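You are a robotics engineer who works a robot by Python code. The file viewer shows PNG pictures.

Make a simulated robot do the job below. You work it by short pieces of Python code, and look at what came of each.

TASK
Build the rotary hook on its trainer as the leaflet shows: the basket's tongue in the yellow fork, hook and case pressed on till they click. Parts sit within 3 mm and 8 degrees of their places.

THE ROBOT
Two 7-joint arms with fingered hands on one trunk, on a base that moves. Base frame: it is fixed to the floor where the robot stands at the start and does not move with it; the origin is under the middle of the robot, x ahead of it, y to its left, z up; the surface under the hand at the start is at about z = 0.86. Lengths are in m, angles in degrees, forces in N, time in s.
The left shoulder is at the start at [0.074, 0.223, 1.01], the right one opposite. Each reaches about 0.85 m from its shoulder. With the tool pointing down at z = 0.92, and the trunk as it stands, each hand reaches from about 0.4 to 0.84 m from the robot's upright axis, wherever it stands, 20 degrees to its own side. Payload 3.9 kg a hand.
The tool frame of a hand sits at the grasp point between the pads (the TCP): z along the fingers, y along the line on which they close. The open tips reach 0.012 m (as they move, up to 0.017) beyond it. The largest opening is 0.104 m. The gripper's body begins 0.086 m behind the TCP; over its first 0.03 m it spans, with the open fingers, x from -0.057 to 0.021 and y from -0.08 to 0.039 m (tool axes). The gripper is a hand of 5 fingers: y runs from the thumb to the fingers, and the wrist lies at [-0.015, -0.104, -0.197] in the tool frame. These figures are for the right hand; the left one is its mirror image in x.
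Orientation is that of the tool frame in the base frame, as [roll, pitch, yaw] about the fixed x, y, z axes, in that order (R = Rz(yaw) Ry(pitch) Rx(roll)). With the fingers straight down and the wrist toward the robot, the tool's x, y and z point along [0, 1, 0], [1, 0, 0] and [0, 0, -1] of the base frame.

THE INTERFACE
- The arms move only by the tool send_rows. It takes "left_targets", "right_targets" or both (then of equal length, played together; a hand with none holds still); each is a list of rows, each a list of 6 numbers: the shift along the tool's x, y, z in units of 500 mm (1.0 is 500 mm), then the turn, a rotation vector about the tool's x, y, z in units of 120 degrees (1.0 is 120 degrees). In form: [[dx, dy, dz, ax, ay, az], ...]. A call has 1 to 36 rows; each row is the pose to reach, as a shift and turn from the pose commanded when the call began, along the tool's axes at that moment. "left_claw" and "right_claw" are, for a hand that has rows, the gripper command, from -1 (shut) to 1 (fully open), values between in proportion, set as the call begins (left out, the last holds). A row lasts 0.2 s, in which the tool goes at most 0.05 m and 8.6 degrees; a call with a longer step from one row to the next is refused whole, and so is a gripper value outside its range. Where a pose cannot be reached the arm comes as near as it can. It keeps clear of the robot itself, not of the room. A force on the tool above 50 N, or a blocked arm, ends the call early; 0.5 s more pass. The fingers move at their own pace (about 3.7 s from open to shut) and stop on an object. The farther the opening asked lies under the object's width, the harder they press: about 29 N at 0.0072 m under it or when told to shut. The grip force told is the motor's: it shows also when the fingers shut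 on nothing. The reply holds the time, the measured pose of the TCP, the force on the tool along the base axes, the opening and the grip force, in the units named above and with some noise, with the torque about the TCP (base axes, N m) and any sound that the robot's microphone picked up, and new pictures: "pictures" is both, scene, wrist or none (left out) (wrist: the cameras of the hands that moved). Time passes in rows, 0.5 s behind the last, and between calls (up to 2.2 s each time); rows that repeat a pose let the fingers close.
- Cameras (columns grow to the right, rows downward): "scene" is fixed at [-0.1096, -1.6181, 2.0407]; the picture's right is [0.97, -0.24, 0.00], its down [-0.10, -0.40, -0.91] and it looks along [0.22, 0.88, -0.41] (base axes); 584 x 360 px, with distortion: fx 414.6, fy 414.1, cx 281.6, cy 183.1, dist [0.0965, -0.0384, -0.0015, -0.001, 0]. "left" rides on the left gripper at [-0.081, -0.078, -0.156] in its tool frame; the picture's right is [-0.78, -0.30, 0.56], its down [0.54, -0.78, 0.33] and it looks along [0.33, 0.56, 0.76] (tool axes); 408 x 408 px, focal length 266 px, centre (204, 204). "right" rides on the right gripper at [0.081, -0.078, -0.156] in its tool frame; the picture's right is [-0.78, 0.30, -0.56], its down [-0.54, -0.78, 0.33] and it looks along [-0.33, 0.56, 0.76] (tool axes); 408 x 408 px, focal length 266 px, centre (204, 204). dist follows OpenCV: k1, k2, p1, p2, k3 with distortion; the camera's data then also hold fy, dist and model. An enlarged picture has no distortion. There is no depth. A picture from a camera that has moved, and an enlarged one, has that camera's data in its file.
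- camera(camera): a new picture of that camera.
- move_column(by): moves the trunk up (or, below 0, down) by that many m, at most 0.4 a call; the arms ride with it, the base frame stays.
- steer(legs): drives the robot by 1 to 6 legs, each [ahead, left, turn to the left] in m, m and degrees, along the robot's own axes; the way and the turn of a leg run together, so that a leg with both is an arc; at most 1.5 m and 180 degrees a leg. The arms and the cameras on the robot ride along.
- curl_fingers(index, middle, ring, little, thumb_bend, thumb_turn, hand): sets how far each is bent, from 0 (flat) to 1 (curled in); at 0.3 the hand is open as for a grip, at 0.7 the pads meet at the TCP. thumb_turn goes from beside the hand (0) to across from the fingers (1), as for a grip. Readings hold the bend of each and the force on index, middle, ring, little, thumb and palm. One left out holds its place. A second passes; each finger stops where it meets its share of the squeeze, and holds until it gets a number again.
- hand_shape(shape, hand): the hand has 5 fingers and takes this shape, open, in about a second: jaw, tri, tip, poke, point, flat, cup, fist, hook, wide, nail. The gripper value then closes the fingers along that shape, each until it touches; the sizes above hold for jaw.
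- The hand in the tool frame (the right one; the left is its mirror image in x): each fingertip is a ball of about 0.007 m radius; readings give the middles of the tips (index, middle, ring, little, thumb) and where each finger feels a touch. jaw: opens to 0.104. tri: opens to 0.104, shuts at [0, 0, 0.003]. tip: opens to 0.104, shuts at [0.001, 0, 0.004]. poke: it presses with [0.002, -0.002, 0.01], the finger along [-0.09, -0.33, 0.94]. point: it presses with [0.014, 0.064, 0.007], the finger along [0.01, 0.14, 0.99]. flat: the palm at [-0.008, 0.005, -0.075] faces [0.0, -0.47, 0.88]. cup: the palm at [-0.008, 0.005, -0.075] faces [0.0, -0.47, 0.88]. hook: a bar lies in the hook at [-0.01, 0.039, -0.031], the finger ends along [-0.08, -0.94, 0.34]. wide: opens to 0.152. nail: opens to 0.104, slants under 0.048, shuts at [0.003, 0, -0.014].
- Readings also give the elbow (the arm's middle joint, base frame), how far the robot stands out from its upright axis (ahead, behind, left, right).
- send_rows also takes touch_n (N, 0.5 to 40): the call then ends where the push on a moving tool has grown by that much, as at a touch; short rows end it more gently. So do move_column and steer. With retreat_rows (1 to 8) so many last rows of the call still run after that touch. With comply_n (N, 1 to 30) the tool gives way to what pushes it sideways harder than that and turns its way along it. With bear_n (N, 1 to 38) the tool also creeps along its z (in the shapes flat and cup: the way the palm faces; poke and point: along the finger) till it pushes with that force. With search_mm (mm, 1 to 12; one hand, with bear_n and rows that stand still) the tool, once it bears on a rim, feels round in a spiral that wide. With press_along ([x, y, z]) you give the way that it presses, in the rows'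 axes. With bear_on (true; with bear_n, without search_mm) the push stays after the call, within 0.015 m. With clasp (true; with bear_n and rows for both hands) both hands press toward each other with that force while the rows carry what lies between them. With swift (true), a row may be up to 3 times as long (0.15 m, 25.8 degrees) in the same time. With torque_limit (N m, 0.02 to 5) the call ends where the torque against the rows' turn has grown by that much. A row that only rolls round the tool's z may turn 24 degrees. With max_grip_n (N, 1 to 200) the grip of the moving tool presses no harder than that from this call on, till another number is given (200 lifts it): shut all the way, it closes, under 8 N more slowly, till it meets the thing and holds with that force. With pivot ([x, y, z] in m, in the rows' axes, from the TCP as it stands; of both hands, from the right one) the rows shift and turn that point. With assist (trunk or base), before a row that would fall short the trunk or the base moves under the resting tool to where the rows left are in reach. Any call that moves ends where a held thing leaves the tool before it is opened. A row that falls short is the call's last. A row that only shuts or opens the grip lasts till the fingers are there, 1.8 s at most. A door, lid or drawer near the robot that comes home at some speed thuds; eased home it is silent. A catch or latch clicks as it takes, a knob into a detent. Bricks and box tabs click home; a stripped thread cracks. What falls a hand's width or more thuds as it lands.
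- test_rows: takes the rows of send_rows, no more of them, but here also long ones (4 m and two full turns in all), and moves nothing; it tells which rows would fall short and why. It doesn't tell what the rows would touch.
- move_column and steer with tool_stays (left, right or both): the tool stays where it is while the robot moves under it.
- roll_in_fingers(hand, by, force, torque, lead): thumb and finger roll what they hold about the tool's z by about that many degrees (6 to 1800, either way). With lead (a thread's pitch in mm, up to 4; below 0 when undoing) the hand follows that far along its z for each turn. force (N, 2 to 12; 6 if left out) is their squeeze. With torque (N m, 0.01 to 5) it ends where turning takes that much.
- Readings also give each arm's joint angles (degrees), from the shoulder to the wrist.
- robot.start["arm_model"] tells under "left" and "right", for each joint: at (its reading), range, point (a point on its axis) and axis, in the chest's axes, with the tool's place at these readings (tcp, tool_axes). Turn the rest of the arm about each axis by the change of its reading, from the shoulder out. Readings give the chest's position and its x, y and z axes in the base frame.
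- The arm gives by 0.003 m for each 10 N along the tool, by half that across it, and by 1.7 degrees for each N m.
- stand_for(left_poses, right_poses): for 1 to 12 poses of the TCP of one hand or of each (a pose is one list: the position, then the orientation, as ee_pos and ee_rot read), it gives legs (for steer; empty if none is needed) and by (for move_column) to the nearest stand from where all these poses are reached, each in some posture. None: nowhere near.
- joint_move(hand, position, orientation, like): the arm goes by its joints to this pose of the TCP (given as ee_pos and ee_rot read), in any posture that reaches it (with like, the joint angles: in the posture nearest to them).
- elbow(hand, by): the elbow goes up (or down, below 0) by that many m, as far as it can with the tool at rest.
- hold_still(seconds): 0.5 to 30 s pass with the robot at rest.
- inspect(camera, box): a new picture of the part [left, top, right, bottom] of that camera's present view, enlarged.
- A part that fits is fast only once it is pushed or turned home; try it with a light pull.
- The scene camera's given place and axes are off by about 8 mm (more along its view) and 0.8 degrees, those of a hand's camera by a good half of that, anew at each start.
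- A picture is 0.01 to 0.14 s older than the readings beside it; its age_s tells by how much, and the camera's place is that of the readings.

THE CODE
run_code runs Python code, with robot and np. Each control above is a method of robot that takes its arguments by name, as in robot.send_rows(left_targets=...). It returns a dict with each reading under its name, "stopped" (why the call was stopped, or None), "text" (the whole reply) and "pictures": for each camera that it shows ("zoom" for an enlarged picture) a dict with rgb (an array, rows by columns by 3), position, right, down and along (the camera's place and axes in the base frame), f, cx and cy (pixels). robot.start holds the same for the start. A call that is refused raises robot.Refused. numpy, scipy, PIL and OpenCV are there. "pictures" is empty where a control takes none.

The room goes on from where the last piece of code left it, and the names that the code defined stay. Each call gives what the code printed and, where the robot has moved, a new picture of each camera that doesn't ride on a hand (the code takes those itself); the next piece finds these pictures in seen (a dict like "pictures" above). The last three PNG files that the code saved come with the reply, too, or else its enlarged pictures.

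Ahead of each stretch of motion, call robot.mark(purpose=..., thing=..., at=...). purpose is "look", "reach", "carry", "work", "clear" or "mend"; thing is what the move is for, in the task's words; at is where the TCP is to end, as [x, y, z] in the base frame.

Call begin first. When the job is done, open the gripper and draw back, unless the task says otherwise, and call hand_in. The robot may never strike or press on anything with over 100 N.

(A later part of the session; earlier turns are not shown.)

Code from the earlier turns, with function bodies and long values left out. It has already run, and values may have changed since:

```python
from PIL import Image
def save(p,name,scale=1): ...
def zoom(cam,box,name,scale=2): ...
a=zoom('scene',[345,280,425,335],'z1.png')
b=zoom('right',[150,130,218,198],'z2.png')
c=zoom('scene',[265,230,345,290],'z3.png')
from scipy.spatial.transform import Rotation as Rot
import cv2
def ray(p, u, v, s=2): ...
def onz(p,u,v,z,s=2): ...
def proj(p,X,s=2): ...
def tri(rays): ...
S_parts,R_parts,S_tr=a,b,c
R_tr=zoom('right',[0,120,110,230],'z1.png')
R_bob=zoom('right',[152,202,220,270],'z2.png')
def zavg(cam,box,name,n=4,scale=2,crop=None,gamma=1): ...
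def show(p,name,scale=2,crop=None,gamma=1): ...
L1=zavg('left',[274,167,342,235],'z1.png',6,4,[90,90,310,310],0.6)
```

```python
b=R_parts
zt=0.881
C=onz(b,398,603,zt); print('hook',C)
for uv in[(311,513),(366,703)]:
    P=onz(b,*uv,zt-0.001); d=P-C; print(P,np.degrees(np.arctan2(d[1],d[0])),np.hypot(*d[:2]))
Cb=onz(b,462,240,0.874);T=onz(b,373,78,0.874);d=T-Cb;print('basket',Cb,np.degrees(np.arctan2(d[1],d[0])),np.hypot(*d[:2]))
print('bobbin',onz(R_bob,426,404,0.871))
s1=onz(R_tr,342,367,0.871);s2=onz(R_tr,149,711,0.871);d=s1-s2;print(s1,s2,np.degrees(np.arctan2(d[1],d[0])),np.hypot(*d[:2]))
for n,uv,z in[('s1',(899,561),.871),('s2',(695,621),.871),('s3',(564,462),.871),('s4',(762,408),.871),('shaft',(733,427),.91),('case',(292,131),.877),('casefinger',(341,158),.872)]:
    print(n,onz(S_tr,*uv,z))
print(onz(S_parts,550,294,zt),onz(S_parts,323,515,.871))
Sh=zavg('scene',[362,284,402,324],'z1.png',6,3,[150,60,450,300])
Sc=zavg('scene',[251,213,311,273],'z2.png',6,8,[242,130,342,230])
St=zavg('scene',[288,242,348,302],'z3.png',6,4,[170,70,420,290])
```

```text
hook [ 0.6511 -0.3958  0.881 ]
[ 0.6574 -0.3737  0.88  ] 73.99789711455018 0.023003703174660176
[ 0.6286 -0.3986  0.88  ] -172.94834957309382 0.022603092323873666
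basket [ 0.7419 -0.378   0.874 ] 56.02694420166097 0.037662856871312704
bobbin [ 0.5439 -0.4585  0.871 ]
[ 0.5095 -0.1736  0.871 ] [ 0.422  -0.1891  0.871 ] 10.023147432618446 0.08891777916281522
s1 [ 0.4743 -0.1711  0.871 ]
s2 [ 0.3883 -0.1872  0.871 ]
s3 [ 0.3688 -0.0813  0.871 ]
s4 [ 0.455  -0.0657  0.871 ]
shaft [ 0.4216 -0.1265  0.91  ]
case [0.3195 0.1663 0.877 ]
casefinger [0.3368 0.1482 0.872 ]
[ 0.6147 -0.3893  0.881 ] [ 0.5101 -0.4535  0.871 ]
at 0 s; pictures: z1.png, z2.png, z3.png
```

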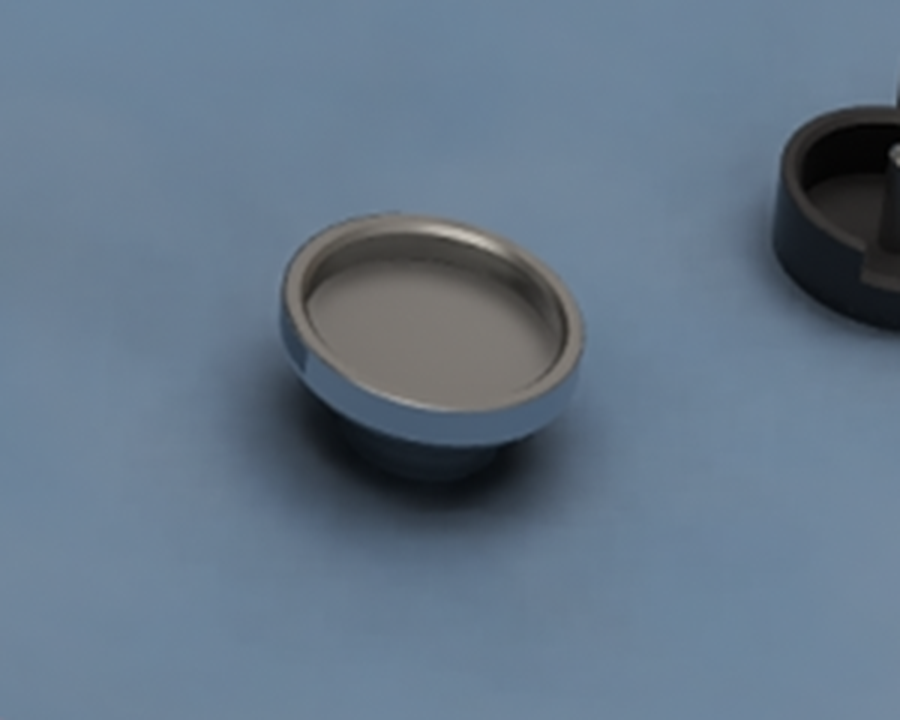

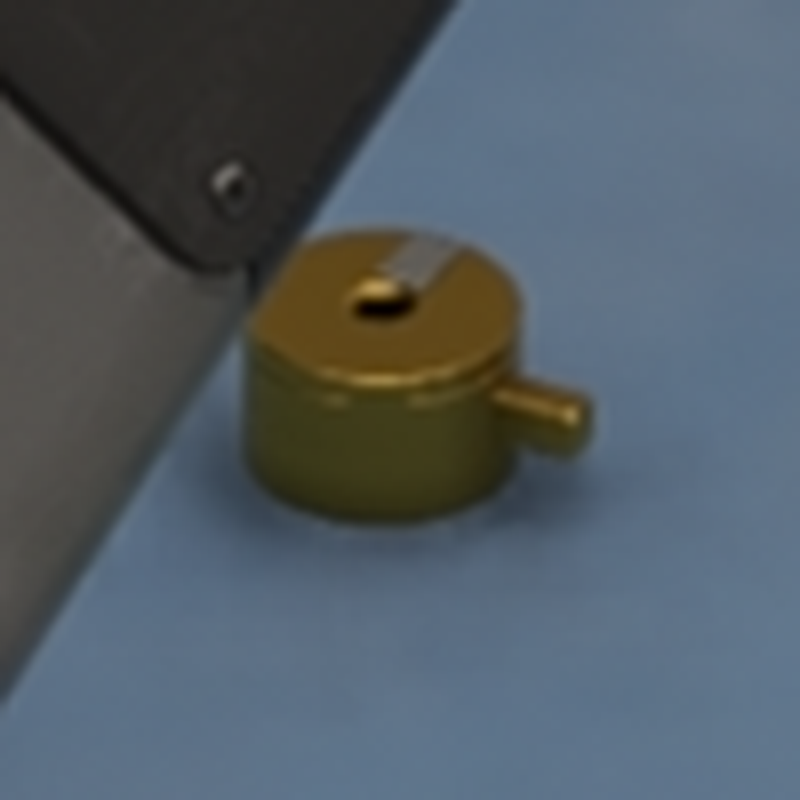

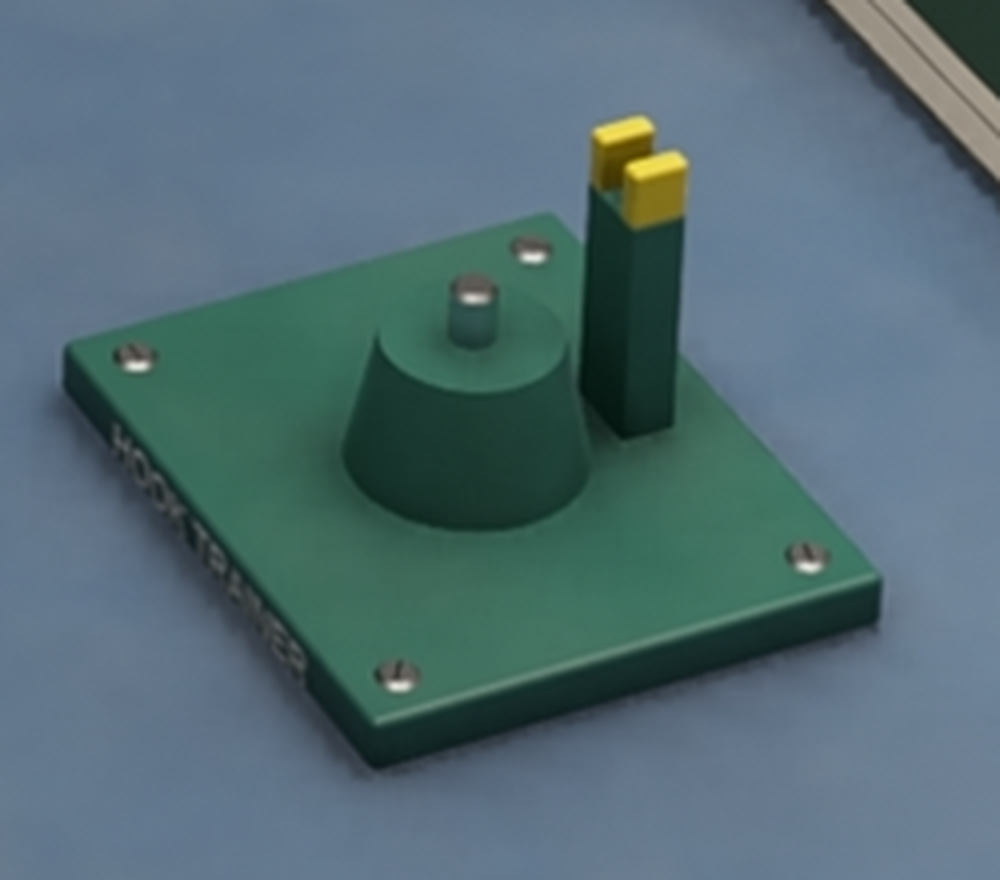

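```python
ST=dict(robot.start)
def Rh(phi,tilt=0):
    return Rot.from_euler('xyz',[180,0,90+phi],degrees=True)
def pose(h,st=None):
    st=st or ST
    return np.array(st[h+'_ee_pos']),Rot.from_euler('xyz',st[h+'_ee_rot'],degrees=True)
def torows(p0,R0,poses):
    return [list(map(float,np.r_[R0.inv().apply(np.array(p)-p0)/0.5,np.degrees((R0.inv()*R).as_rotvec())/120])) for p,R in poses]
def test(h,poses):
    p0,R0=pose(h)
    r=robot.test_rows(**{h+'_targets':torows(p0,R0,poses)}); return r['text']
HK=np.array([0.648,-0.395,0.878]);BK=np.array([0.738,-0.378,0.874]);BB=np.array([0.541,-0.458,0.872]);SH=np.array([0.453,-0.128,0.92]);CS=np.array([0.352,0.165,0.876])
up=np.array([0,0,1.])
for ph in(0,40,60,80,100):
    print('hook',ph,test('right',[(HK+.07*up,Rh(ph)),(HK,Rh(ph)),(HK+.09*up,Rh(ph)),((HK+SH)/2+.08*up,Rh(ph-77)),(SH+.05*up,Rh(ph-154)),(SH,Rh(ph-154))]))
for ph in(-34,-10,120):
    print('basket',ph,test('right',[(BK+.07*up,Rh(ph)),(BK,Rh(ph)),(BK+.09*up,Rh(ph)),(SH+.05*up,Rh(ph-46)),(SH,Rh(ph-46))]))
for ph in(0,20,44,60):
    print('case',ph,test('left',[(CS+.07*up,Rh(ph)),(CS,Rh(ph)),(CS+.09*up,Rh(ph)),(SH+.05*up,Rh(ph-124)),(SH,Rh(ph-124))]))
```

```text
hook 0 right hand would fall short: row 5, 6 (row 5: joint 2, 6 at its end (1 is at the shoulder); short by 0.16 m and 74.0 degrees; another posture of the arm reaches the last pose; with assist the robot looks for a place from which the rows are in reach)
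right fingertips at the last pose, as now bent (base frame): [[0.403, -0.158, 0.918], [0.395, -0.143, 0.917], [0.387, -0.128, 0.921], [0.382, -0.113, 0.94], [0.506, -0.101, 0.919]]
hook 40 right hand would fall short: row 1, 2, 3, 4, 5, 6 (row 1: joint 7 at its end (1 is at the shoulder); short by 0.183 m and 20.0 degrees; another posture of the arm reaches the last pose; with assist the robot looks for a place from which the rows are in reach)
right fingertips at the last pose, as now bent (base frame): [[0.434, -0.182, 0.918], [0.418, -0.176, 0.917], [0.403, -0.169, 0.921], [0.39, -0.161, 0.94], [0.477, -0.073, 0.919]]
hook 60 right hand would fall short: row 1, 2, 3, 4, 5, 6 (row 1: joint 7 at its end (1 is at the shoulder); short by 0.227 m and 37.0 degrees; another posture of the arm reaches the last pose; with assist the robot looks for a place from which the rows are in reach)
right fingertips at the last pose, as now bent (base frame): [[0.454, -0.185, 0.918], [0.437, -0.185, 0.917], [0.42, -0.184, 0.921], [0.406, -0.181, 0.94], [0.457, -0.068, 0.919]]
hook 80 right hand would fall short: row 1, 2, 3, 4, 5, 6 (row 1: joint 7 at its end (1 is at the shoulder); short by 0.254 m and 55.0 degrees; another posture of the arm reaches the last pose; with assist the robot looks for a place from which the rows are in reach)
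right fingertips at the last pose, as now bent (base frame): [[0.474, -0.181, 0.918], [0.458, -0.187, 0.917], [0.442, -0.191, 0.921], [0.427, -0.194, 0.94], [0.436, -0.07, 0.919]]
hook 100 right hand would fall short: row 1, 2, 3, 4, 5, 6 (row 1: joint 7 at its end (1 is at the shoulder); short by 0.274 m and 74.0 degrees; another posture of the arm reaches the last pose; with assist the robot looks for a place from which the rows are in reach)
right fingertips at the last pose, as now bent (base frame): [[0.491, -0.17, 0.919], [0.478, -0.181, 0.917], [0.465, -0.191, 0.921], [0.451, -0.198, 0.94], [0.418, -0.079, 0.919]]
basket -34 right hand would fall short: row 3, 4, 5 (row 3: joint 2 at its end (1 is at the shoulder); short by 0.022 m and 0.0 degrees; another posture of the arm reaches the last pose; with assist the robot looks for a place from which the rows are in reach)
right fingertips at the last pose, as now bent (base frame): [[0.469, -0.183, 0.918], [0.452, -0.187, 0.917], [0.435, -0.19, 0.921], [0.42, -0.19, 0.94], [0.442, -0.069, 0.919]]
basket -10 right hand would fall short: row 4, 5 (row 4: joint 2, 6 at its end (1 is at the shoulder); short by 0.058 m and 7.0 degrees; another posture of the arm reaches the last pose; with assist the robot looks for a place from which the rows are in reach)
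right fingertips at the last pose, as now bent (base frame): [[0.49, -0.172, 0.918], [0.476, -0.182, 0.917], [0.462, -0.191, 0.921], [0.449, -0.198, 0.94], [0.42, -0.078, 0.919]]
basket 120 right hand would fall short: row 1, 2, 3, 4, 5 (row 1: joint 7 at its end (1 is at the shoulder); short by 0.343 m and 94.0 degrees; another posture of the arm reaches the last pose; with assist the robot looks for a place from which the rows are in reach)
right fingertips at the last pose, as now bent (base frame): [[0.463, -0.07, 0.918], [0.479, -0.073, 0.917], [0.496, -0.078, 0.921], [0.509, -0.084, 0.94], [0.436, -0.184, 0.919]]
case 0 left hand would fall short: row 1, 2, 3 (row 1: joint 4 at its end (1 is at the shoulder); short by 0.013 m and 0.0 degrees; another posture of the arm reaches the last pose; with assist the robot looks for a place from which the rows are in reach)
left fingertips at the last pose, as now bent (base frame): [[0.414, -0.172, 0.918], [0.428, -0.182, 0.917], [0.441, -0.193, 0.921], [0.455, -0.199, 0.94], [0.485, -0.078, 0.919]]
case 20 left hand would fall short: row 2, 3 (row 2: joint 4 at its end (1 is at the shoulder); short by 0.07 m and 0.0 degrees; another posture of the arm reaches the last pose; with assist the robot looks for a place from which the rows are in reach)
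left fingertips at the last pose, as now bent (base frame): [[0.432, -0.182, 0.918], [0.448, -0.187, 0.917], [0.464, -0.192, 0.921], [0.479, -0.193, 0.94], [0.466, -0.07, 0.919]]
case 44 every row is in reach
left fingertips at the last pose, as now bent (base frame): [[0.456, -0.185, 0.918], [0.473, -0.183, 0.917], [0.489, -0.181, 0.921], [0.504, -0.176, 0.94], [0.441, -0.069, 0.919]]
case 60 every row is in reach
left fingertips at the last pose, as now bent (base frame): [[0.472, -0.182, 0.918], [0.487, -0.175, 0.917], [0.503, -0.169, 0.921], [0.515, -0.16, 0.94], [0.426, -0.074, 0.919]]
at 0 s; pictures: scene
```

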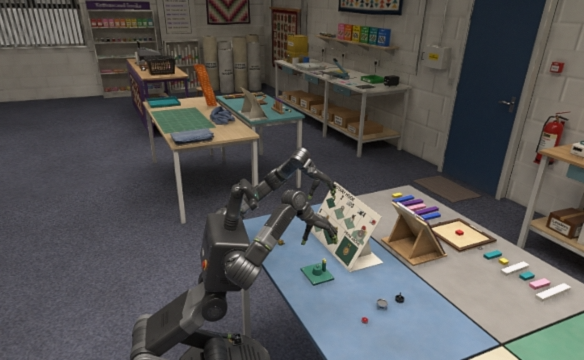

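```python
AM=robot.start['arm_model']
def chest(st=None):
    st=st or ST
    return np.array(st['chest position']),np.array(st['chest axes']).T
def rodr(a,t):
    K=np.array([[0,-a[2],a[1]],[a[2],0,-a[0]],[-a[1],a[0],0]]);return np.eye(3)+np.sin(t)*K+(1-np.cos(t))*K@K
def fk(h,q,ch=None,full=False):
    m=AM[h];cp,cR=ch or chest()
    R=cR.copy();t=cp.copy();pts=[];axs=[]
    for i in range(7):
        a=np.array(m['axis'][i]);a=a/np.linalg.norm(a);p=np.array(m['point'][i])
        pts.append(R@p+t);axs.append(R@a)
        Ri=rodr(a,np.radians(q[i]-m['at'][i]))
        t=t+R@(p-Ri@p);R=R@Ri
    P=R@np.array(m['tcp'])+t;Rt=R@np.array(m['tool_axes']).T
    return (P,Rt,np.array(pts),np.array(axs)) if full else (P,Rt)
RNG=np.array(AM['right']['range'])
def ik(h,P,R,q0,ch=None,it=60):
    q=np.array(q0,float);Rm=R.as_matrix()
    for k in range(it):
        p,Rt,pts,axs=fk(h,q,ch,True)
        e=np.r_[P-p,0.3*Rot.from_matrix(Rm@Rt.T).as_rotvec()]
        if np.linalg.norm(e)<2e-4: break
        J=np.r_[np.cross(axs,p-pts).T,0.3*axs.T]
        dq=np.degrees(J.T@np.linalg.solve(J@J.T+1e-4*np.eye(6),e))
        dq*=min(1,25/np.abs(dq).max())
        q=np.clip(q+dq,RNG[:,0],RNG[:,1])
    return q,np.linalg.norm(e),pts
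def margin(q): return np.minimum(q-RNG[:,0],RNG[:,1]-q).min()
print(fk('right',AM['right']['at'],full=True))
rs=np.random.RandomState(0)
def sols(h,P,R,n=40,ch=None):
    out={}
    for i in range(n):
        q,e,pts=ik(h,P,R,rs.uniform(RNG[:,0],RNG[:,1]),ch)
        if e<5e-4:
            key=(int(np.sign(q[5])),)
            if key not in out or margin(q)>out[key][0]: out[key]=(margin(q),q,pts[3])
    return out
import time;t=time.time()
for nm,P,phs in[('hook',HK,(-40,0,40,80)),('basket',BK,(-40,-10,116)),('shaft',SH,(-100,-80,-60,-30,0,30,60,100)),('shaft+',SH+.05*up,(-80,-60,0,60,100))]:
    for ph in phs:
        for k,(m,q,el) in sorted(sols('right',P,Rh(ph)).items()): print(nm,ph,round(m),q.round(),el.round(2))
print(time.time()-t)
```

```text
(array([ 0.3699, -0.3412,  1.1867]), array([[ 0.0016,  1.    ,  0.0004],
       [ 1.    , -0.0016, -0.0005],
       [-0.0004,  0.0004, -1.    ]]), array([[ 0.0749, -0.1537,  1.01  ],
       [ 0.0749, -0.2233,  1.0101],
       [ 0.0656, -0.3042,  1.0649],
       [ 0.0574, -0.486 ,  1.2058],
       [ 0.1241, -0.4547,  1.2717],
       [ 0.2653, -0.3559,  1.3839],
       [ 0.2984, -0.3559,  1.34  ]]), array([[-0.    , -1.    , -0.0001],
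       [-0.9859, -0.0001, -0.1671],
       [-0.0947, -0.824 ,  0.5586],
       [-0.7269,  0.4406,  0.5267],
       [ 0.6866,  0.4805,  0.5456],
       [-0.3831,  0.8769, -0.2903],
       [ 0.6021, -0.0013, -0.7984]]))
hook -40 20 [ 90.  49. -58.  82.  44. -95.  61.] [ 0.3  -0.46  0.97]
hook -40 24 [  96.   51.  -67.   82. -131.   91. -116.] [ 0.3  -0.47  0.99]
hook 0 44 [ 95.  58. -66.  80.  70. -71.  20.] [ 0.26 -0.49  0.99]
hook 0 15 [ -41.  127.   44.   80.  -80.   45. -157.] [ 0.25 -0.48  1.12]
hook 40 48 [114.  55. -96.  60. 116. -65. -39.] [ 0.28 -0.48  1.05]
hook 40 28 [  84.   46.  -35.   60. -102.   87.  144.] [ 0.3  -0.45  0.95]
basket -40 31 [ 97.  32. -61.  51.  39. -84.  52.] [ 0.36 -0.38  0.99]
basket -40 39 [ 116.   33. -108.   51. -107.   70. -118.] [ 0.35 -0.39  1.07]
basket -10 45 [100.  39. -69.  53.  62. -70.  23.] [ 0.34 -0.42  1.  ]
basket -10 16 [ 103.   40.  -77.   53. -112.   67. -156.] [ 0.34 -0.42  1.02]
shaft -100 0 [ 134.   17. -109.   98.  114. -115.  172.] [ 0.35 -0.3   1.17]
shaft -100 0 [ 134.   17. -109.   98.  -66.  115.   -8.] [ 0.35 -0.3   1.17]
shaft -80 10 [ 142.   17. -116.  106.  109. -105.  155.] [ 0.33 -0.3   1.21]
shaft -80 0 [ 132.   20. -104.  106.  -77.  115.  -22.] [ 0.35 -0.32  1.16]
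shaft -60 19 [ 147.   20. -117.  114.  102.  -96.  141.] [ 0.31 -0.32  1.22]
shaft -60 0 [128.  25. -97. 114. -89. 115. -37.] [ 0.35 -0.35  1.14]
shaft -30 2 [ 118.   34.  -83.  125.   75. -113.  114.] [ 0.35 -0.39  1.08]
shaft -30 19 [ 149.   29. -118.  125.  -91.   84.  -62.] [ 0.28 -0.37  1.22]
shaft 0 10 [-37. 137.  69. 130.  80. -74.  88.] [ 0.27 -0.43  1.17]
shaft 0 14 [ 126.   45.  -92.  130. -105.   87.  -95.] [ 0.3  -0.44  1.11]
shaft 30 17 [ 145.   51. -115.  127.   88.  -55.   49.] [ 0.24 -0.47  1.15]
shaft 30 17 [  99.   51.  -63.  127. -103.   85. -135.] [ 0.3  -0.47  1.01]
shaft 60 25 [ 143.   53. -117.  119.  114.  -48.   -1.] [ 0.24 -0.47  1.14]
shaft 100 35 [119.  49. -92. 103. 129. -72. -48.] [ 0.29 -0.46  1.07]
shaft 100 32 [101.  47. -68. 103. -62.  83. 139.] [ 0.31 -0.45  1.01]
shaft+ -80 0 [ 141.   19. -106.  102.  108. -115.  153.] [ 0.33 -0.31  1.2 ]
shaft+ -80 0 [ 141.   19. -106.  102.  -72.  115.  -27.] [ 0.33 -0.31  1.2 ]
shaft+ -60 17 [ 153.   20. -117.  110.  107.  -98.  134.] [ 0.28 -0.32  1.25]
shaft+ -60 10 [ 147.   22. -110.  110.  -77.  105.  -44.] [ 0.3  -0.33  1.22]
shaft+ 0 19 [ 143.   44. -101.  125.   86.  -81.   82.] [ 0.27 -0.44  1.17]
shaft+ 0 11 [-43. 136.  85. 125. -96.  86. -99.] [ 0.28 -0.44  1.15]
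shaft+ 60 21 [ 90.  43. -41. 115.  92. -94.   9.] [ 0.32 -0.44  0.97]
shaft+ 60 8 [-16. 136.  43. 115. -43.  42. 164.] [ 0.21 -0.44  1.22]
shaft+ 100 31 [123.  48. -89.  99. 133. -78. -46.] [ 0.3  -0.45  1.09]
shaft+ 100 25 [ 145.   44. -119.   99.  -30.   67.  120.] [ 0.27 -0.44  1.17]
8.331661701202393
at 0 s; pictures: none, as the robot has not moved
```

```python
# rectify FROM ABOVE by its four corners
Lf=zavg('left',[255,150,360,255],'z1.png',4,2.4)
def P6(P,ph): return [*map(float,P),180.,0.,float((90+ph+180)%360-180)]
for a_,b_ in[(74,-80),(85,-69),(-76,130),(-90,116)]:
    print(a_,b_,robot.stand_for(right_poses=[P6(HK,a_),P6(HK+.07*up,a_),P6(SH+.04*up,b_),P6(SH,b_)])['text'])
for nm,P,phs in[('hook',HK,(-100,-76,60,70)),('hook+',HK+.08*up,(-100,-76,60,70)),('shaft',SH,(-70,116,130)),('shaft+',SH+.04*up,(-70,116,130))]:
    for ph in phs:
        for k,(m,q,el) in sorted(sols('right',P,Rh(ph),80).items()): print(nm,ph,round(m),q.round(),el.round(2))
```

```text
74 -80 legs: [[0.075, -0.075, 0.0], [0.0, 0.0, 15.0]]
by: 0.0
85 -69 legs: [[0.15, -0.15, 0.0]]
by: 0.1
-76 130 legs: [[0.075, 0.0, 0.0]]
by: 0.0
-90 116 legs: [[0.075, 0.0, 0.0]]
by: 0.0
hook -100 12 [ 92. -11.  45.  52. -88. -99.  62.] [ 0.4  -0.17  0.96]
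hook -100 11 [127. -11. 136.  52.   7.  70. -94.] [ 0.38 -0.17  1.13]
hook -76 24 [ 126.   37. -120.   69.   76.  -91.  103.] [ 0.33 -0.41  1.11]
hook -76 25 [ 126.   37. -121.   69. -103.   90.  -77.] [ 0.33 -0.41  1.11]
hook 60 26 [ 99.  45. -60.  42. 101. -89. -62.] [ 0.32 -0.44  1.  ]
hook 60 38 [ 117.   46. -109.   43.  -43.   77.  111.] [ 0.31 -0.45  1.06]
hook 70 26 [111.  40. -95.  29. 129. -89. -80.] [ 0.33 -0.42  1.05]
hook 70 27 [ 116.   39. -115.   29.  -34.   86.   97.] [ 0.33 -0.42  1.06]
hook+ -100 13 [ 103.  -10.   50.   44.  -95. -102.   60.] [ 0.4  -0.18  1.03]
hook+ -100 13 [ 104.  -10.   51.   44.   84.  102. -120.] [ 0.4  -0.18  1.03]
hook+ -76 16 [ 129.   36. -112.   63.   74.  -99.   95.] [ 0.33 -0.4   1.12]
hook+ -76 21 [ 135.   34. -125.   63.  -96.   94.  -84.] [ 0.32 -0.39  1.15]
hook+ 60 21 [112.  41. -71.  33. 107. -94. -63.] [ 0.33 -0.42  1.06]
hook+ 60 26 [120.  42. -97.  33. -53.  89. 115.] [ 0.32 -0.43  1.08]
shaft -70 18 [ 147.   17. -120.  110.  107.  -97.  147.] [ 0.31 -0.3   1.23]
shaft -70 19 [ 151.   15. -124.  110.  -70.   93.  -35.] [ 0.3  -0.29  1.24]
shaft 116 29 [118.  45. -92.  96. 135. -81. -64.] [ 0.31 -0.44  1.07]
shaft 116 25 [103.  43. -71.  96. -55.  90. 123.] [ 0.33 -0.43  1.02]
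shaft 130 22 [111.  40. -82.  91. 132. -93. -73.] [ 0.34 -0.42  1.05]
shaft 130 32 [ 129.   39. -108.   91.  -34.   83.   96.] [ 0.32 -0.41  1.12]
shaft+ -70 10 [ 160.   12. -128.  107.  117.  -91.  138.] [ 0.26 -0.28  1.27]
shaft+ -70 4 [ 141.   21. -106.  107.  -76.  111.  -34.] [ 0.32 -0.32  1.2 ]
shaft+ 116 20 [105.  41. -66.  93. 126. -95. -54.] [ 0.33 -0.42  1.03]
shaft+ 116 31 [ 139.   40. -115.   93.  -28.   77.  106.] [ 0.29 -0.42  1.16]
shaft+ 130 14 [ 107.   37.  -70.   88.  130. -101.  -67.] [ 0.35 -0.41  1.04]
shaft+ 130 29 [ 136.   37. -113.   88.  -27.   86.   94.] [ 0.31 -0.4   1.15]
at 0 s; pictures: scene, z1.png
```

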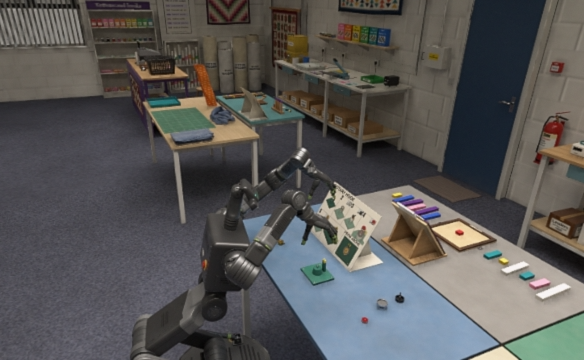

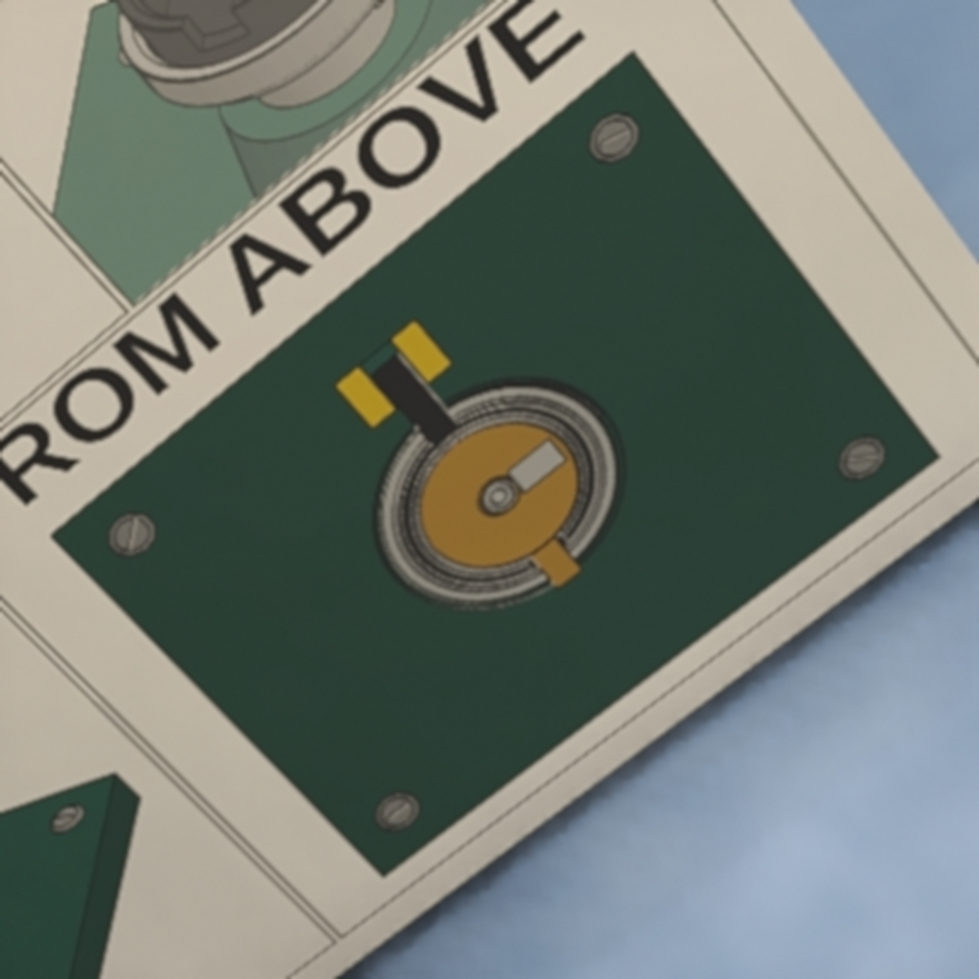

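```python
src=[(132,535),(614,137),(862,457),(397,811)]
pts=[]
for uv in src:
    o,d=ray(Lf,*uv,2.4); pts.append(proj(L1,o+d,1)[0])
k=12
dst=np.array([(-54,-44),(54,-44),(54,44),(-54,44)])*k+np.array([450,540])
Hm=cv2.getPerspectiveTransform(np.float32(pts),np.float32(dst))
w=cv2.warpPerspective(np.float32(255*(L1['rgb']/255)**.6),Hm,(900,900),flags=cv2.INTER_CUBIC)
w=np.ascontiguousarray(np.clip(w,0,255).astype(np.uint8))
for ang in range(0,360,10):
    a_=np.radians(ang);u=np.array([-np.sin(a_),-np.cos(a_)])
    cv2.line(w,tuple(np.int32(np.array([450,540])+u*k*25.5)),tuple(np.int32(np.array([450,540])+u*k*(28 if ang%90==0 else 26.5))),(255,0,0),1)
Image.fromarray(w).save('z1.png')
def topview(p,C,z,name,k=14,N=900,gamma=1,rot=0,rings=()):
    j,i=np.meshgrid(np.arange(N),np.arange(N))
    a=-(i-N/2)/k/1000;b=-(j-N/2)/k/1000;c,s=np.cos(np.radians(rot)),np.sin(np.radians(rot))
    X=np.c_[(C[0]+c*a-s*b).ravel(),(C[1]+s*a+c*b).ravel(),np.full(N*N,z)]
    uv=proj(p,X,1).reshape(N,N,2).astype(np.float32)
    w=cv2.remap(np.float32(255*(np.clip(p['rgb'],0,255)/255.)**gamma),uv[...,0],uv[...,1],cv2.INTER_CUBIC)
    w=np.ascontiguousarray(np.clip(w,0,255).astype(np.uint8))
    for r in rings: cv2.circle(w,(N//2,N//2),int(round(r*k)),(0,255,0),1)
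    for ang in range(0,360,10):
        a_=np.radians(ang);u=np.array([-np.sin(a_),-np.cos(a_)])
        cv2.line(w,tuple(np.int32(N/2+u*k*25.5)),tuple(np.int32(N/2+u*k*(28 if ang%90==0 else 26.5))),(255,0,0),1)
    cv2.drawMarker(w,(N//2,N//2),(255,0,0),cv2.MARKER_CROSS,14,1)
    Image.fromarray(w).save(name)
Rp=zavg('right',[150,140,218,208],None,6)
topview(Rp,C,zt,'z2.png')
```

```text
at 0 s; pictures: z1.png, z2.png
```

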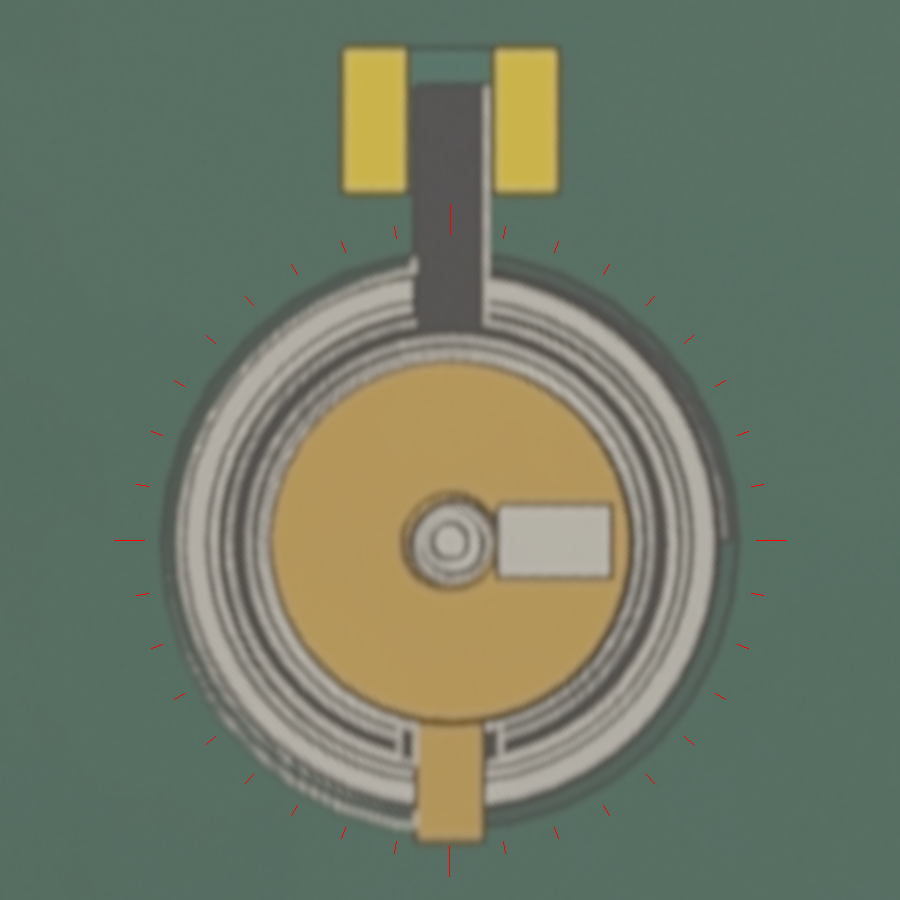

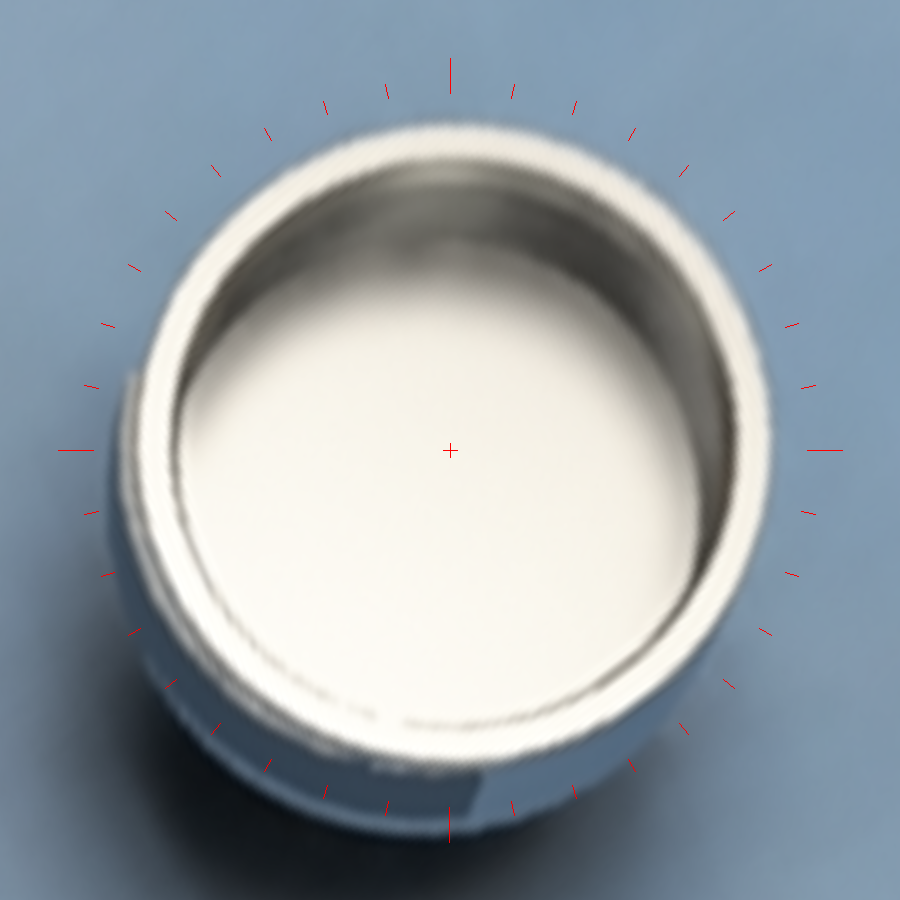

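```python
M=np.array([1,-1,1.])
def tm(seq): return test('left',[(P*M,Rh(-ph)) for P,ph in seq]).split('\n')[0]
for ph in(-64,-74,-84):
    e=ph+194
    print(ph,tm([(HK+.07*up,ph),(HK,ph),(HK+.06*up,ph),((HK+SH)/2+.07*up,ph+97),(SH+.04*up,e),(SH,e),(SH+.06*up,e),((BK+SH)/2+.08*up,50),(BK+.06*up,-20),(BK,-20),(BK+.07*up,-20),(SH+.05*up,-66),(SH,-66),(SH+.07*up,-66)]))
print(tm([(BK+.06*up,-20),(BK,-20),(BK+.07*up,-20),(SH+.05*up,-66),(SH,-66),(SH+.07*up,-66),(BB+.06*up,-30),(BB,-30),(BB+.07*up,-30),(SH+.05*up,-66),(SH+.01*up,-66)]))
print(tm([(BK+.06*up,-34),(BK,-34),(BK+.07*up,-34),(SH+.05*up,-80),(SH,-80),(SH+.07*up,-80)]))
```

```text
-64 every row is in reach
-74 every row is in reach
-84 every row is in reach
every row is in reach
every row is in reach
at 0 s; pictures: scene
```

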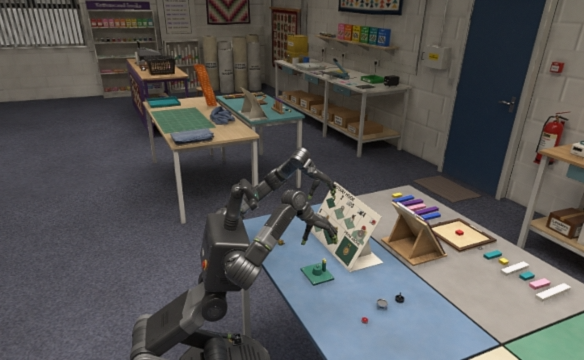

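```python
q0=np.array(ST['right_joint angles'])
for tgt,ph,like in[((0.645,-0.395,0.98),-76,[129,36,-112,63,74,-99,95]),((0.60,-0.39,1.03),-50,[129,45,-100,80,70,-90,70])]:
    q1,e,_=ik('right',np.array(tgt),Rh(ph),like);print(q1.round(),e)
    for s in np.linspace(0,1,11):
        P,Rt,pts,_=fk('right',q0+(q1-q0)*s,full=True)
        p0=np.array(ST['right_ee_pos']);d=np.array(tgt)-p0;d/=np.linalg.norm(d)
        print(round(s,1),P.round(2),Rt[:,2].round(2),'el',pts[3].round(2),'wr',pts[5].round(2),round(np.linalg.norm(np.cross(P-p0,d)),2))
```

```text
[ 131.   36. -112.   62.   75. -101.   93.] 4.9006305099884e-06
0.0 [ 0.37 -0.34  1.19] [ 0. -0. -1.] el [ 0.06 -0.49  1.21] wr [ 0.26 -0.36  1.38] 0.0
0.1 [ 0.4  -0.34  1.23] [ 0.2   0.7  -0.68] el [ 0.04 -0.52  1.16] wr [ 0.26 -0.45  1.35] 0.06
0.2 [ 0.44 -0.38  1.3 ] [0.34 0.94 0.08] el [ 0.04 -0.54  1.1 ] wr [ 0.27 -0.53  1.3 ] 0.14
0.3 [ 0.47 -0.49  1.34] [0.39 0.53 0.75] el [ 0.06 -0.55  1.05] wr [ 0.3  -0.58  1.24] 0.23
0.4 [ 0.53 -0.6   1.31] [ 0.46 -0.19  0.87] el [ 0.1  -0.55  1.02] wr [ 0.35 -0.6   1.17] 0.31
0.5 [ 0.61 -0.65  1.21] [ 0.58 -0.7   0.42] el [ 0.14 -0.54  0.99] wr [ 0.41 -0.58  1.13] 0.32
0.6 [ 0.68 -0.63  1.1 ] [ 0.63 -0.75 -0.21] el [ 0.19 -0.53  0.99] wr [ 0.48 -0.54  1.1 ] 0.27
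0.7 [ 0.72 -0.56  1.01] [ 0.52 -0.49 -0.7 ] el [ 0.24 -0.5   1.  ] wr [ 0.53 -0.48  1.1 ] 0.17
0.8 [ 0.73 -0.48  0.96] [ 0.29 -0.2  -0.94] el [ 0.28 -0.47  1.04] wr [ 0.57 -0.41  1.11] 0.08
0.9 [ 0.7  -0.42  0.95] [ 0.09 -0.03 -1.  ] el [ 0.31 -0.44  1.08] wr [ 0.6  -0.35  1.14] 0.02
1.0 [ 0.64 -0.39  0.98] [ 0. -0. -1.] el [ 0.32 -0.4   1.13] wr [ 0.61 -0.3   1.18] 0.0
[ 135.   49. -100.   81.   71. -100.   74.] 8.005167474309734e-05
0.0 [ 0.37 -0.34  1.19] [ 0. -0. -1.] el [ 0.06 -0.49  1.21] wr [ 0.26 -0.36  1.38] 0.0
0.1 [ 0.4  -0.32  1.23] [ 0.19  0.65 -0.73] el [ 0.04 -0.51  1.16] wr [ 0.25 -0.44  1.36] 0.05
0.2 [ 0.42 -0.35  1.31] [ 0.31  0.95 -0.04] el [ 0.03 -0.53  1.12] wr [ 0.25 -0.5   1.32] 0.13
0.3 [ 0.43 -0.43  1.37] [0.32 0.68 0.66] el [ 0.04 -0.54  1.07] wr [ 0.27 -0.55  1.27] 0.21
0.4 [ 0.47 -0.53  1.37] [0.34 0.04 0.94] el [ 0.07 -0.55  1.04] wr [ 0.31 -0.57  1.22] 0.29
0.5 [ 0.53 -0.61  1.32] [ 0.46 -0.56  0.69] el [ 0.11 -0.55  1.01] wr [ 0.35 -0.56  1.19] 0.32
0.6 [ 0.6  -0.62  1.23] [ 0.61 -0.78  0.13] el [ 0.15 -0.54  1.01] wr [ 0.41 -0.53  1.17] 0.3
0.7 [ 0.66 -0.57  1.14] [ 0.64 -0.64 -0.44] el [ 0.19 -0.53  1.02] wr [ 0.45 -0.49  1.17] 0.22
0.8 [ 0.67 -0.5   1.07] [ 0.47 -0.35 -0.81] el [ 0.23 -0.51  1.04] wr [ 0.49 -0.43  1.18] 0.13
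0.9 [ 0.65 -0.43  1.04] [ 0.22 -0.11 -0.97] el [ 0.26 -0.49  1.08] wr [ 0.51 -0.37  1.2 ] 0.05
1.0 [ 0.6  -0.39  1.03] [ 0. -0. -1.] el [ 0.27 -0.46  1.13] wr [ 0.52 -0.32  1.23] 0.0
at 0 s; pictures: none, as the robot has not moved
```

```python
def upd(r,keys=('ee_pos','ee_rot','force','torque','opening','grip_force','finger forces','fingertips','joint angles'),h='right',txt=False):
    ST.update({k:v for k,v in r.items() if k not in('pictures','text')})
    if txt: print(r['text']);return r
    print('t',r.get('clock'),'stopped:',r['stopped'])
    for k in keys: print('  ',k,r.get(h+'_'+k))
    for k,v in r.items():
        if k not in robot.start: print('  *',k,v)
    return r
robot.mark(purpose='reach',thing='hook',at=[0.648,-0.395,0.886])
r=upd(robot.joint_move(hand='right',position=[0.60,-0.39,1.03],orientation=[180,0,40],like=[135,49,-105,81,74,-95,74]),txt=True)
r=upd(robot.hand_shape(shape='tri',hand='right'))
p=robot.camera(camera='right')['pictures']['right'];save(p,'r.png',2)
print(proj(p,[HK,BK,BB],1))
```

```text
clock: 6.2
left_ee_pos: [0.5041, -0.0009, 1.1956]
left_ee_rot: [-180.0, -0.1, 90.1]
left_force: [0.2, -0.7, 0.3]
left_torque: [0.02, 0.01, 0.0]
left_opening: 0.1036
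left_grip_force: 0.0
left_shape: jaw
left_bend: [0.3, 0.3, 0.3, 0.3, 0.3, 0.97]
left_finger forces: [0.0, 0.0, 0.1, 0.0, 0.1, 0.0]
left_fingertips: [[-0.0066, 0.0573, 0.0033], [0.0108, 0.058, 0.0043], [0.0282, 0.0609, -0.001], [0.0426, 0.0567, -0.019], [-0.0004, -0.0582, 0.0018]]
left_joint angles: [136.3, 6.1, -61.1, 68.6, 75.2, -115.0, 58.3]
left_elbow: [0.3395, 0.2416, 1.1978]
right_ee_pos: [0.6009, -0.3896, 1.0288]
right_ee_rot: [179.9, 0.0, 40.1]
right_force: [-0.7, -0.1, 0.5]
right_torque: [-0.02, -0.02, 0.03]
right_opening: 0.104
right_grip_force: 0.0
right_shape: jaw
right_bend: [0.3, 0.3, 0.3, 0.3, 0.3, 0.97]
right_finger forces: [0.0, 0.0, 0.0, 0.0, 0.1, 0.1]
right_fingertips: [[0.0063, 0.0574, 0.0026], [-0.01, 0.0593, 0.0044], [-0.0271, 0.0594, -0.0004], [-0.0433, 0.0568, -0.0189], [0.0001, -0.0593, 0.0024]]
right_joint angles: [134.7, 49.3, -98.8, 81.4, 70.8, -100.4, 73.5]
right_elbow: [0.27, -0.4589, 1.1286]
trunk travel left (down, up): [-0.14, 0.251]
robot x, y, heading: [-0.0028, 0.0016, 0.0]
stands out: [0.653, 0.434, 0.317, 0.53]
chest position: [0.037, -0.0012, 1.0199]
chest axes: [[0.9745, 0.0003, -0.2244], [0.0, 1.0, 0.0016], [0.2244, -0.0015, 0.9745]]
t 7.0 stopped: None
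   ee_pos [0.601, -0.3894, 1.0287]
   ee_rot [179.9, 0.0, 40.1]
   force [0.9, -0.5, -0.5]
   torque [0.0, -0.02, -0.03]
   opening 0.102
   grip_force 0.2
   finger forces [0.0, 0.0, 0.0, 0.0, 0.1, 0.1]
   fingertips [[0.0083, 0.0588, 0.0029], [-0.0088, 0.0594, 0.0041], [-0.0251, -0.0073, -0.0537], [-0.0358, -0.0084, -0.0553], [0.0001, -0.0593, 0.0024]]
   joint angles [134.7, 49.3, -98.8, 81.3, 70.7, -100.4, 73.5]
[[118.5418 240.2297]
 [ 76.1702 175.7797]
 [192.2193 300.74  ]]
at 7 s; pictures: scene, r.png
```

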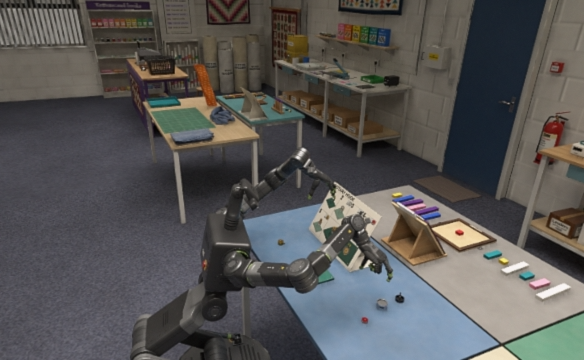

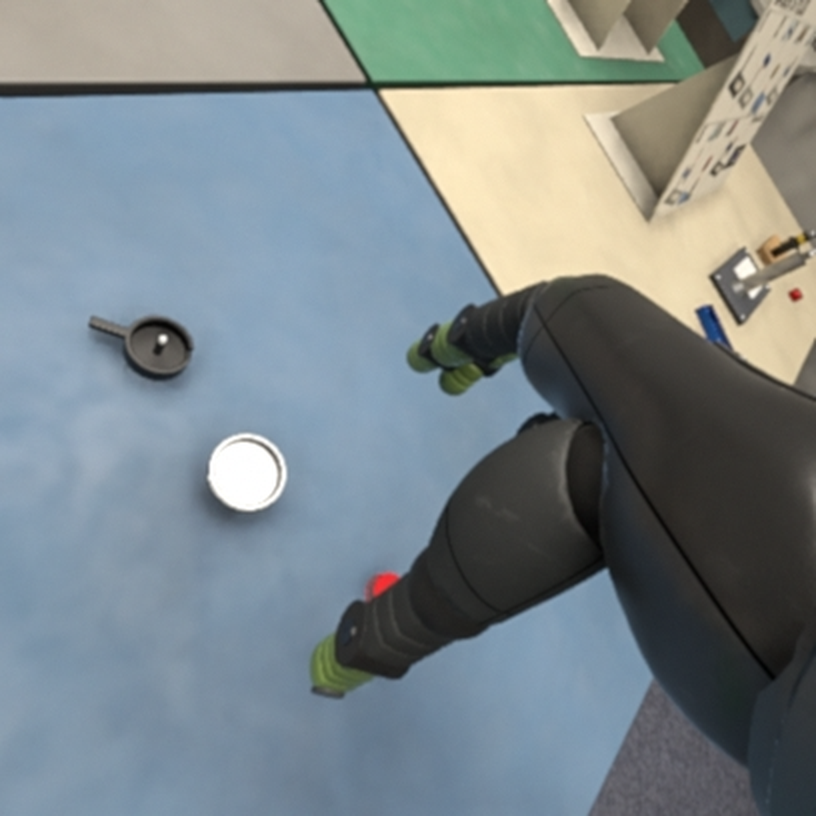

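```python
def box(u,v,w=68):
    u=int(round(min(max(u,w/2),408-w/2)));v=int(round(min(max(v,w/2),408-w/2)))
    return [u-w//2,v-w//2,u+w//2,v+w//2]
V1h=zavg('right',box(123,236),'z1.png',3)
V1b=zavg('right',box(72,172),'z2.png',3,gamma=.7)
V1t=zavg('right',box(180,318),'z3.png',3)
V1f=zavg('right',box(225,178),None,3)
ST1=dict(ST)
```

```text
at 7 s; pictures: z1.png, z2.png, z3.png
```

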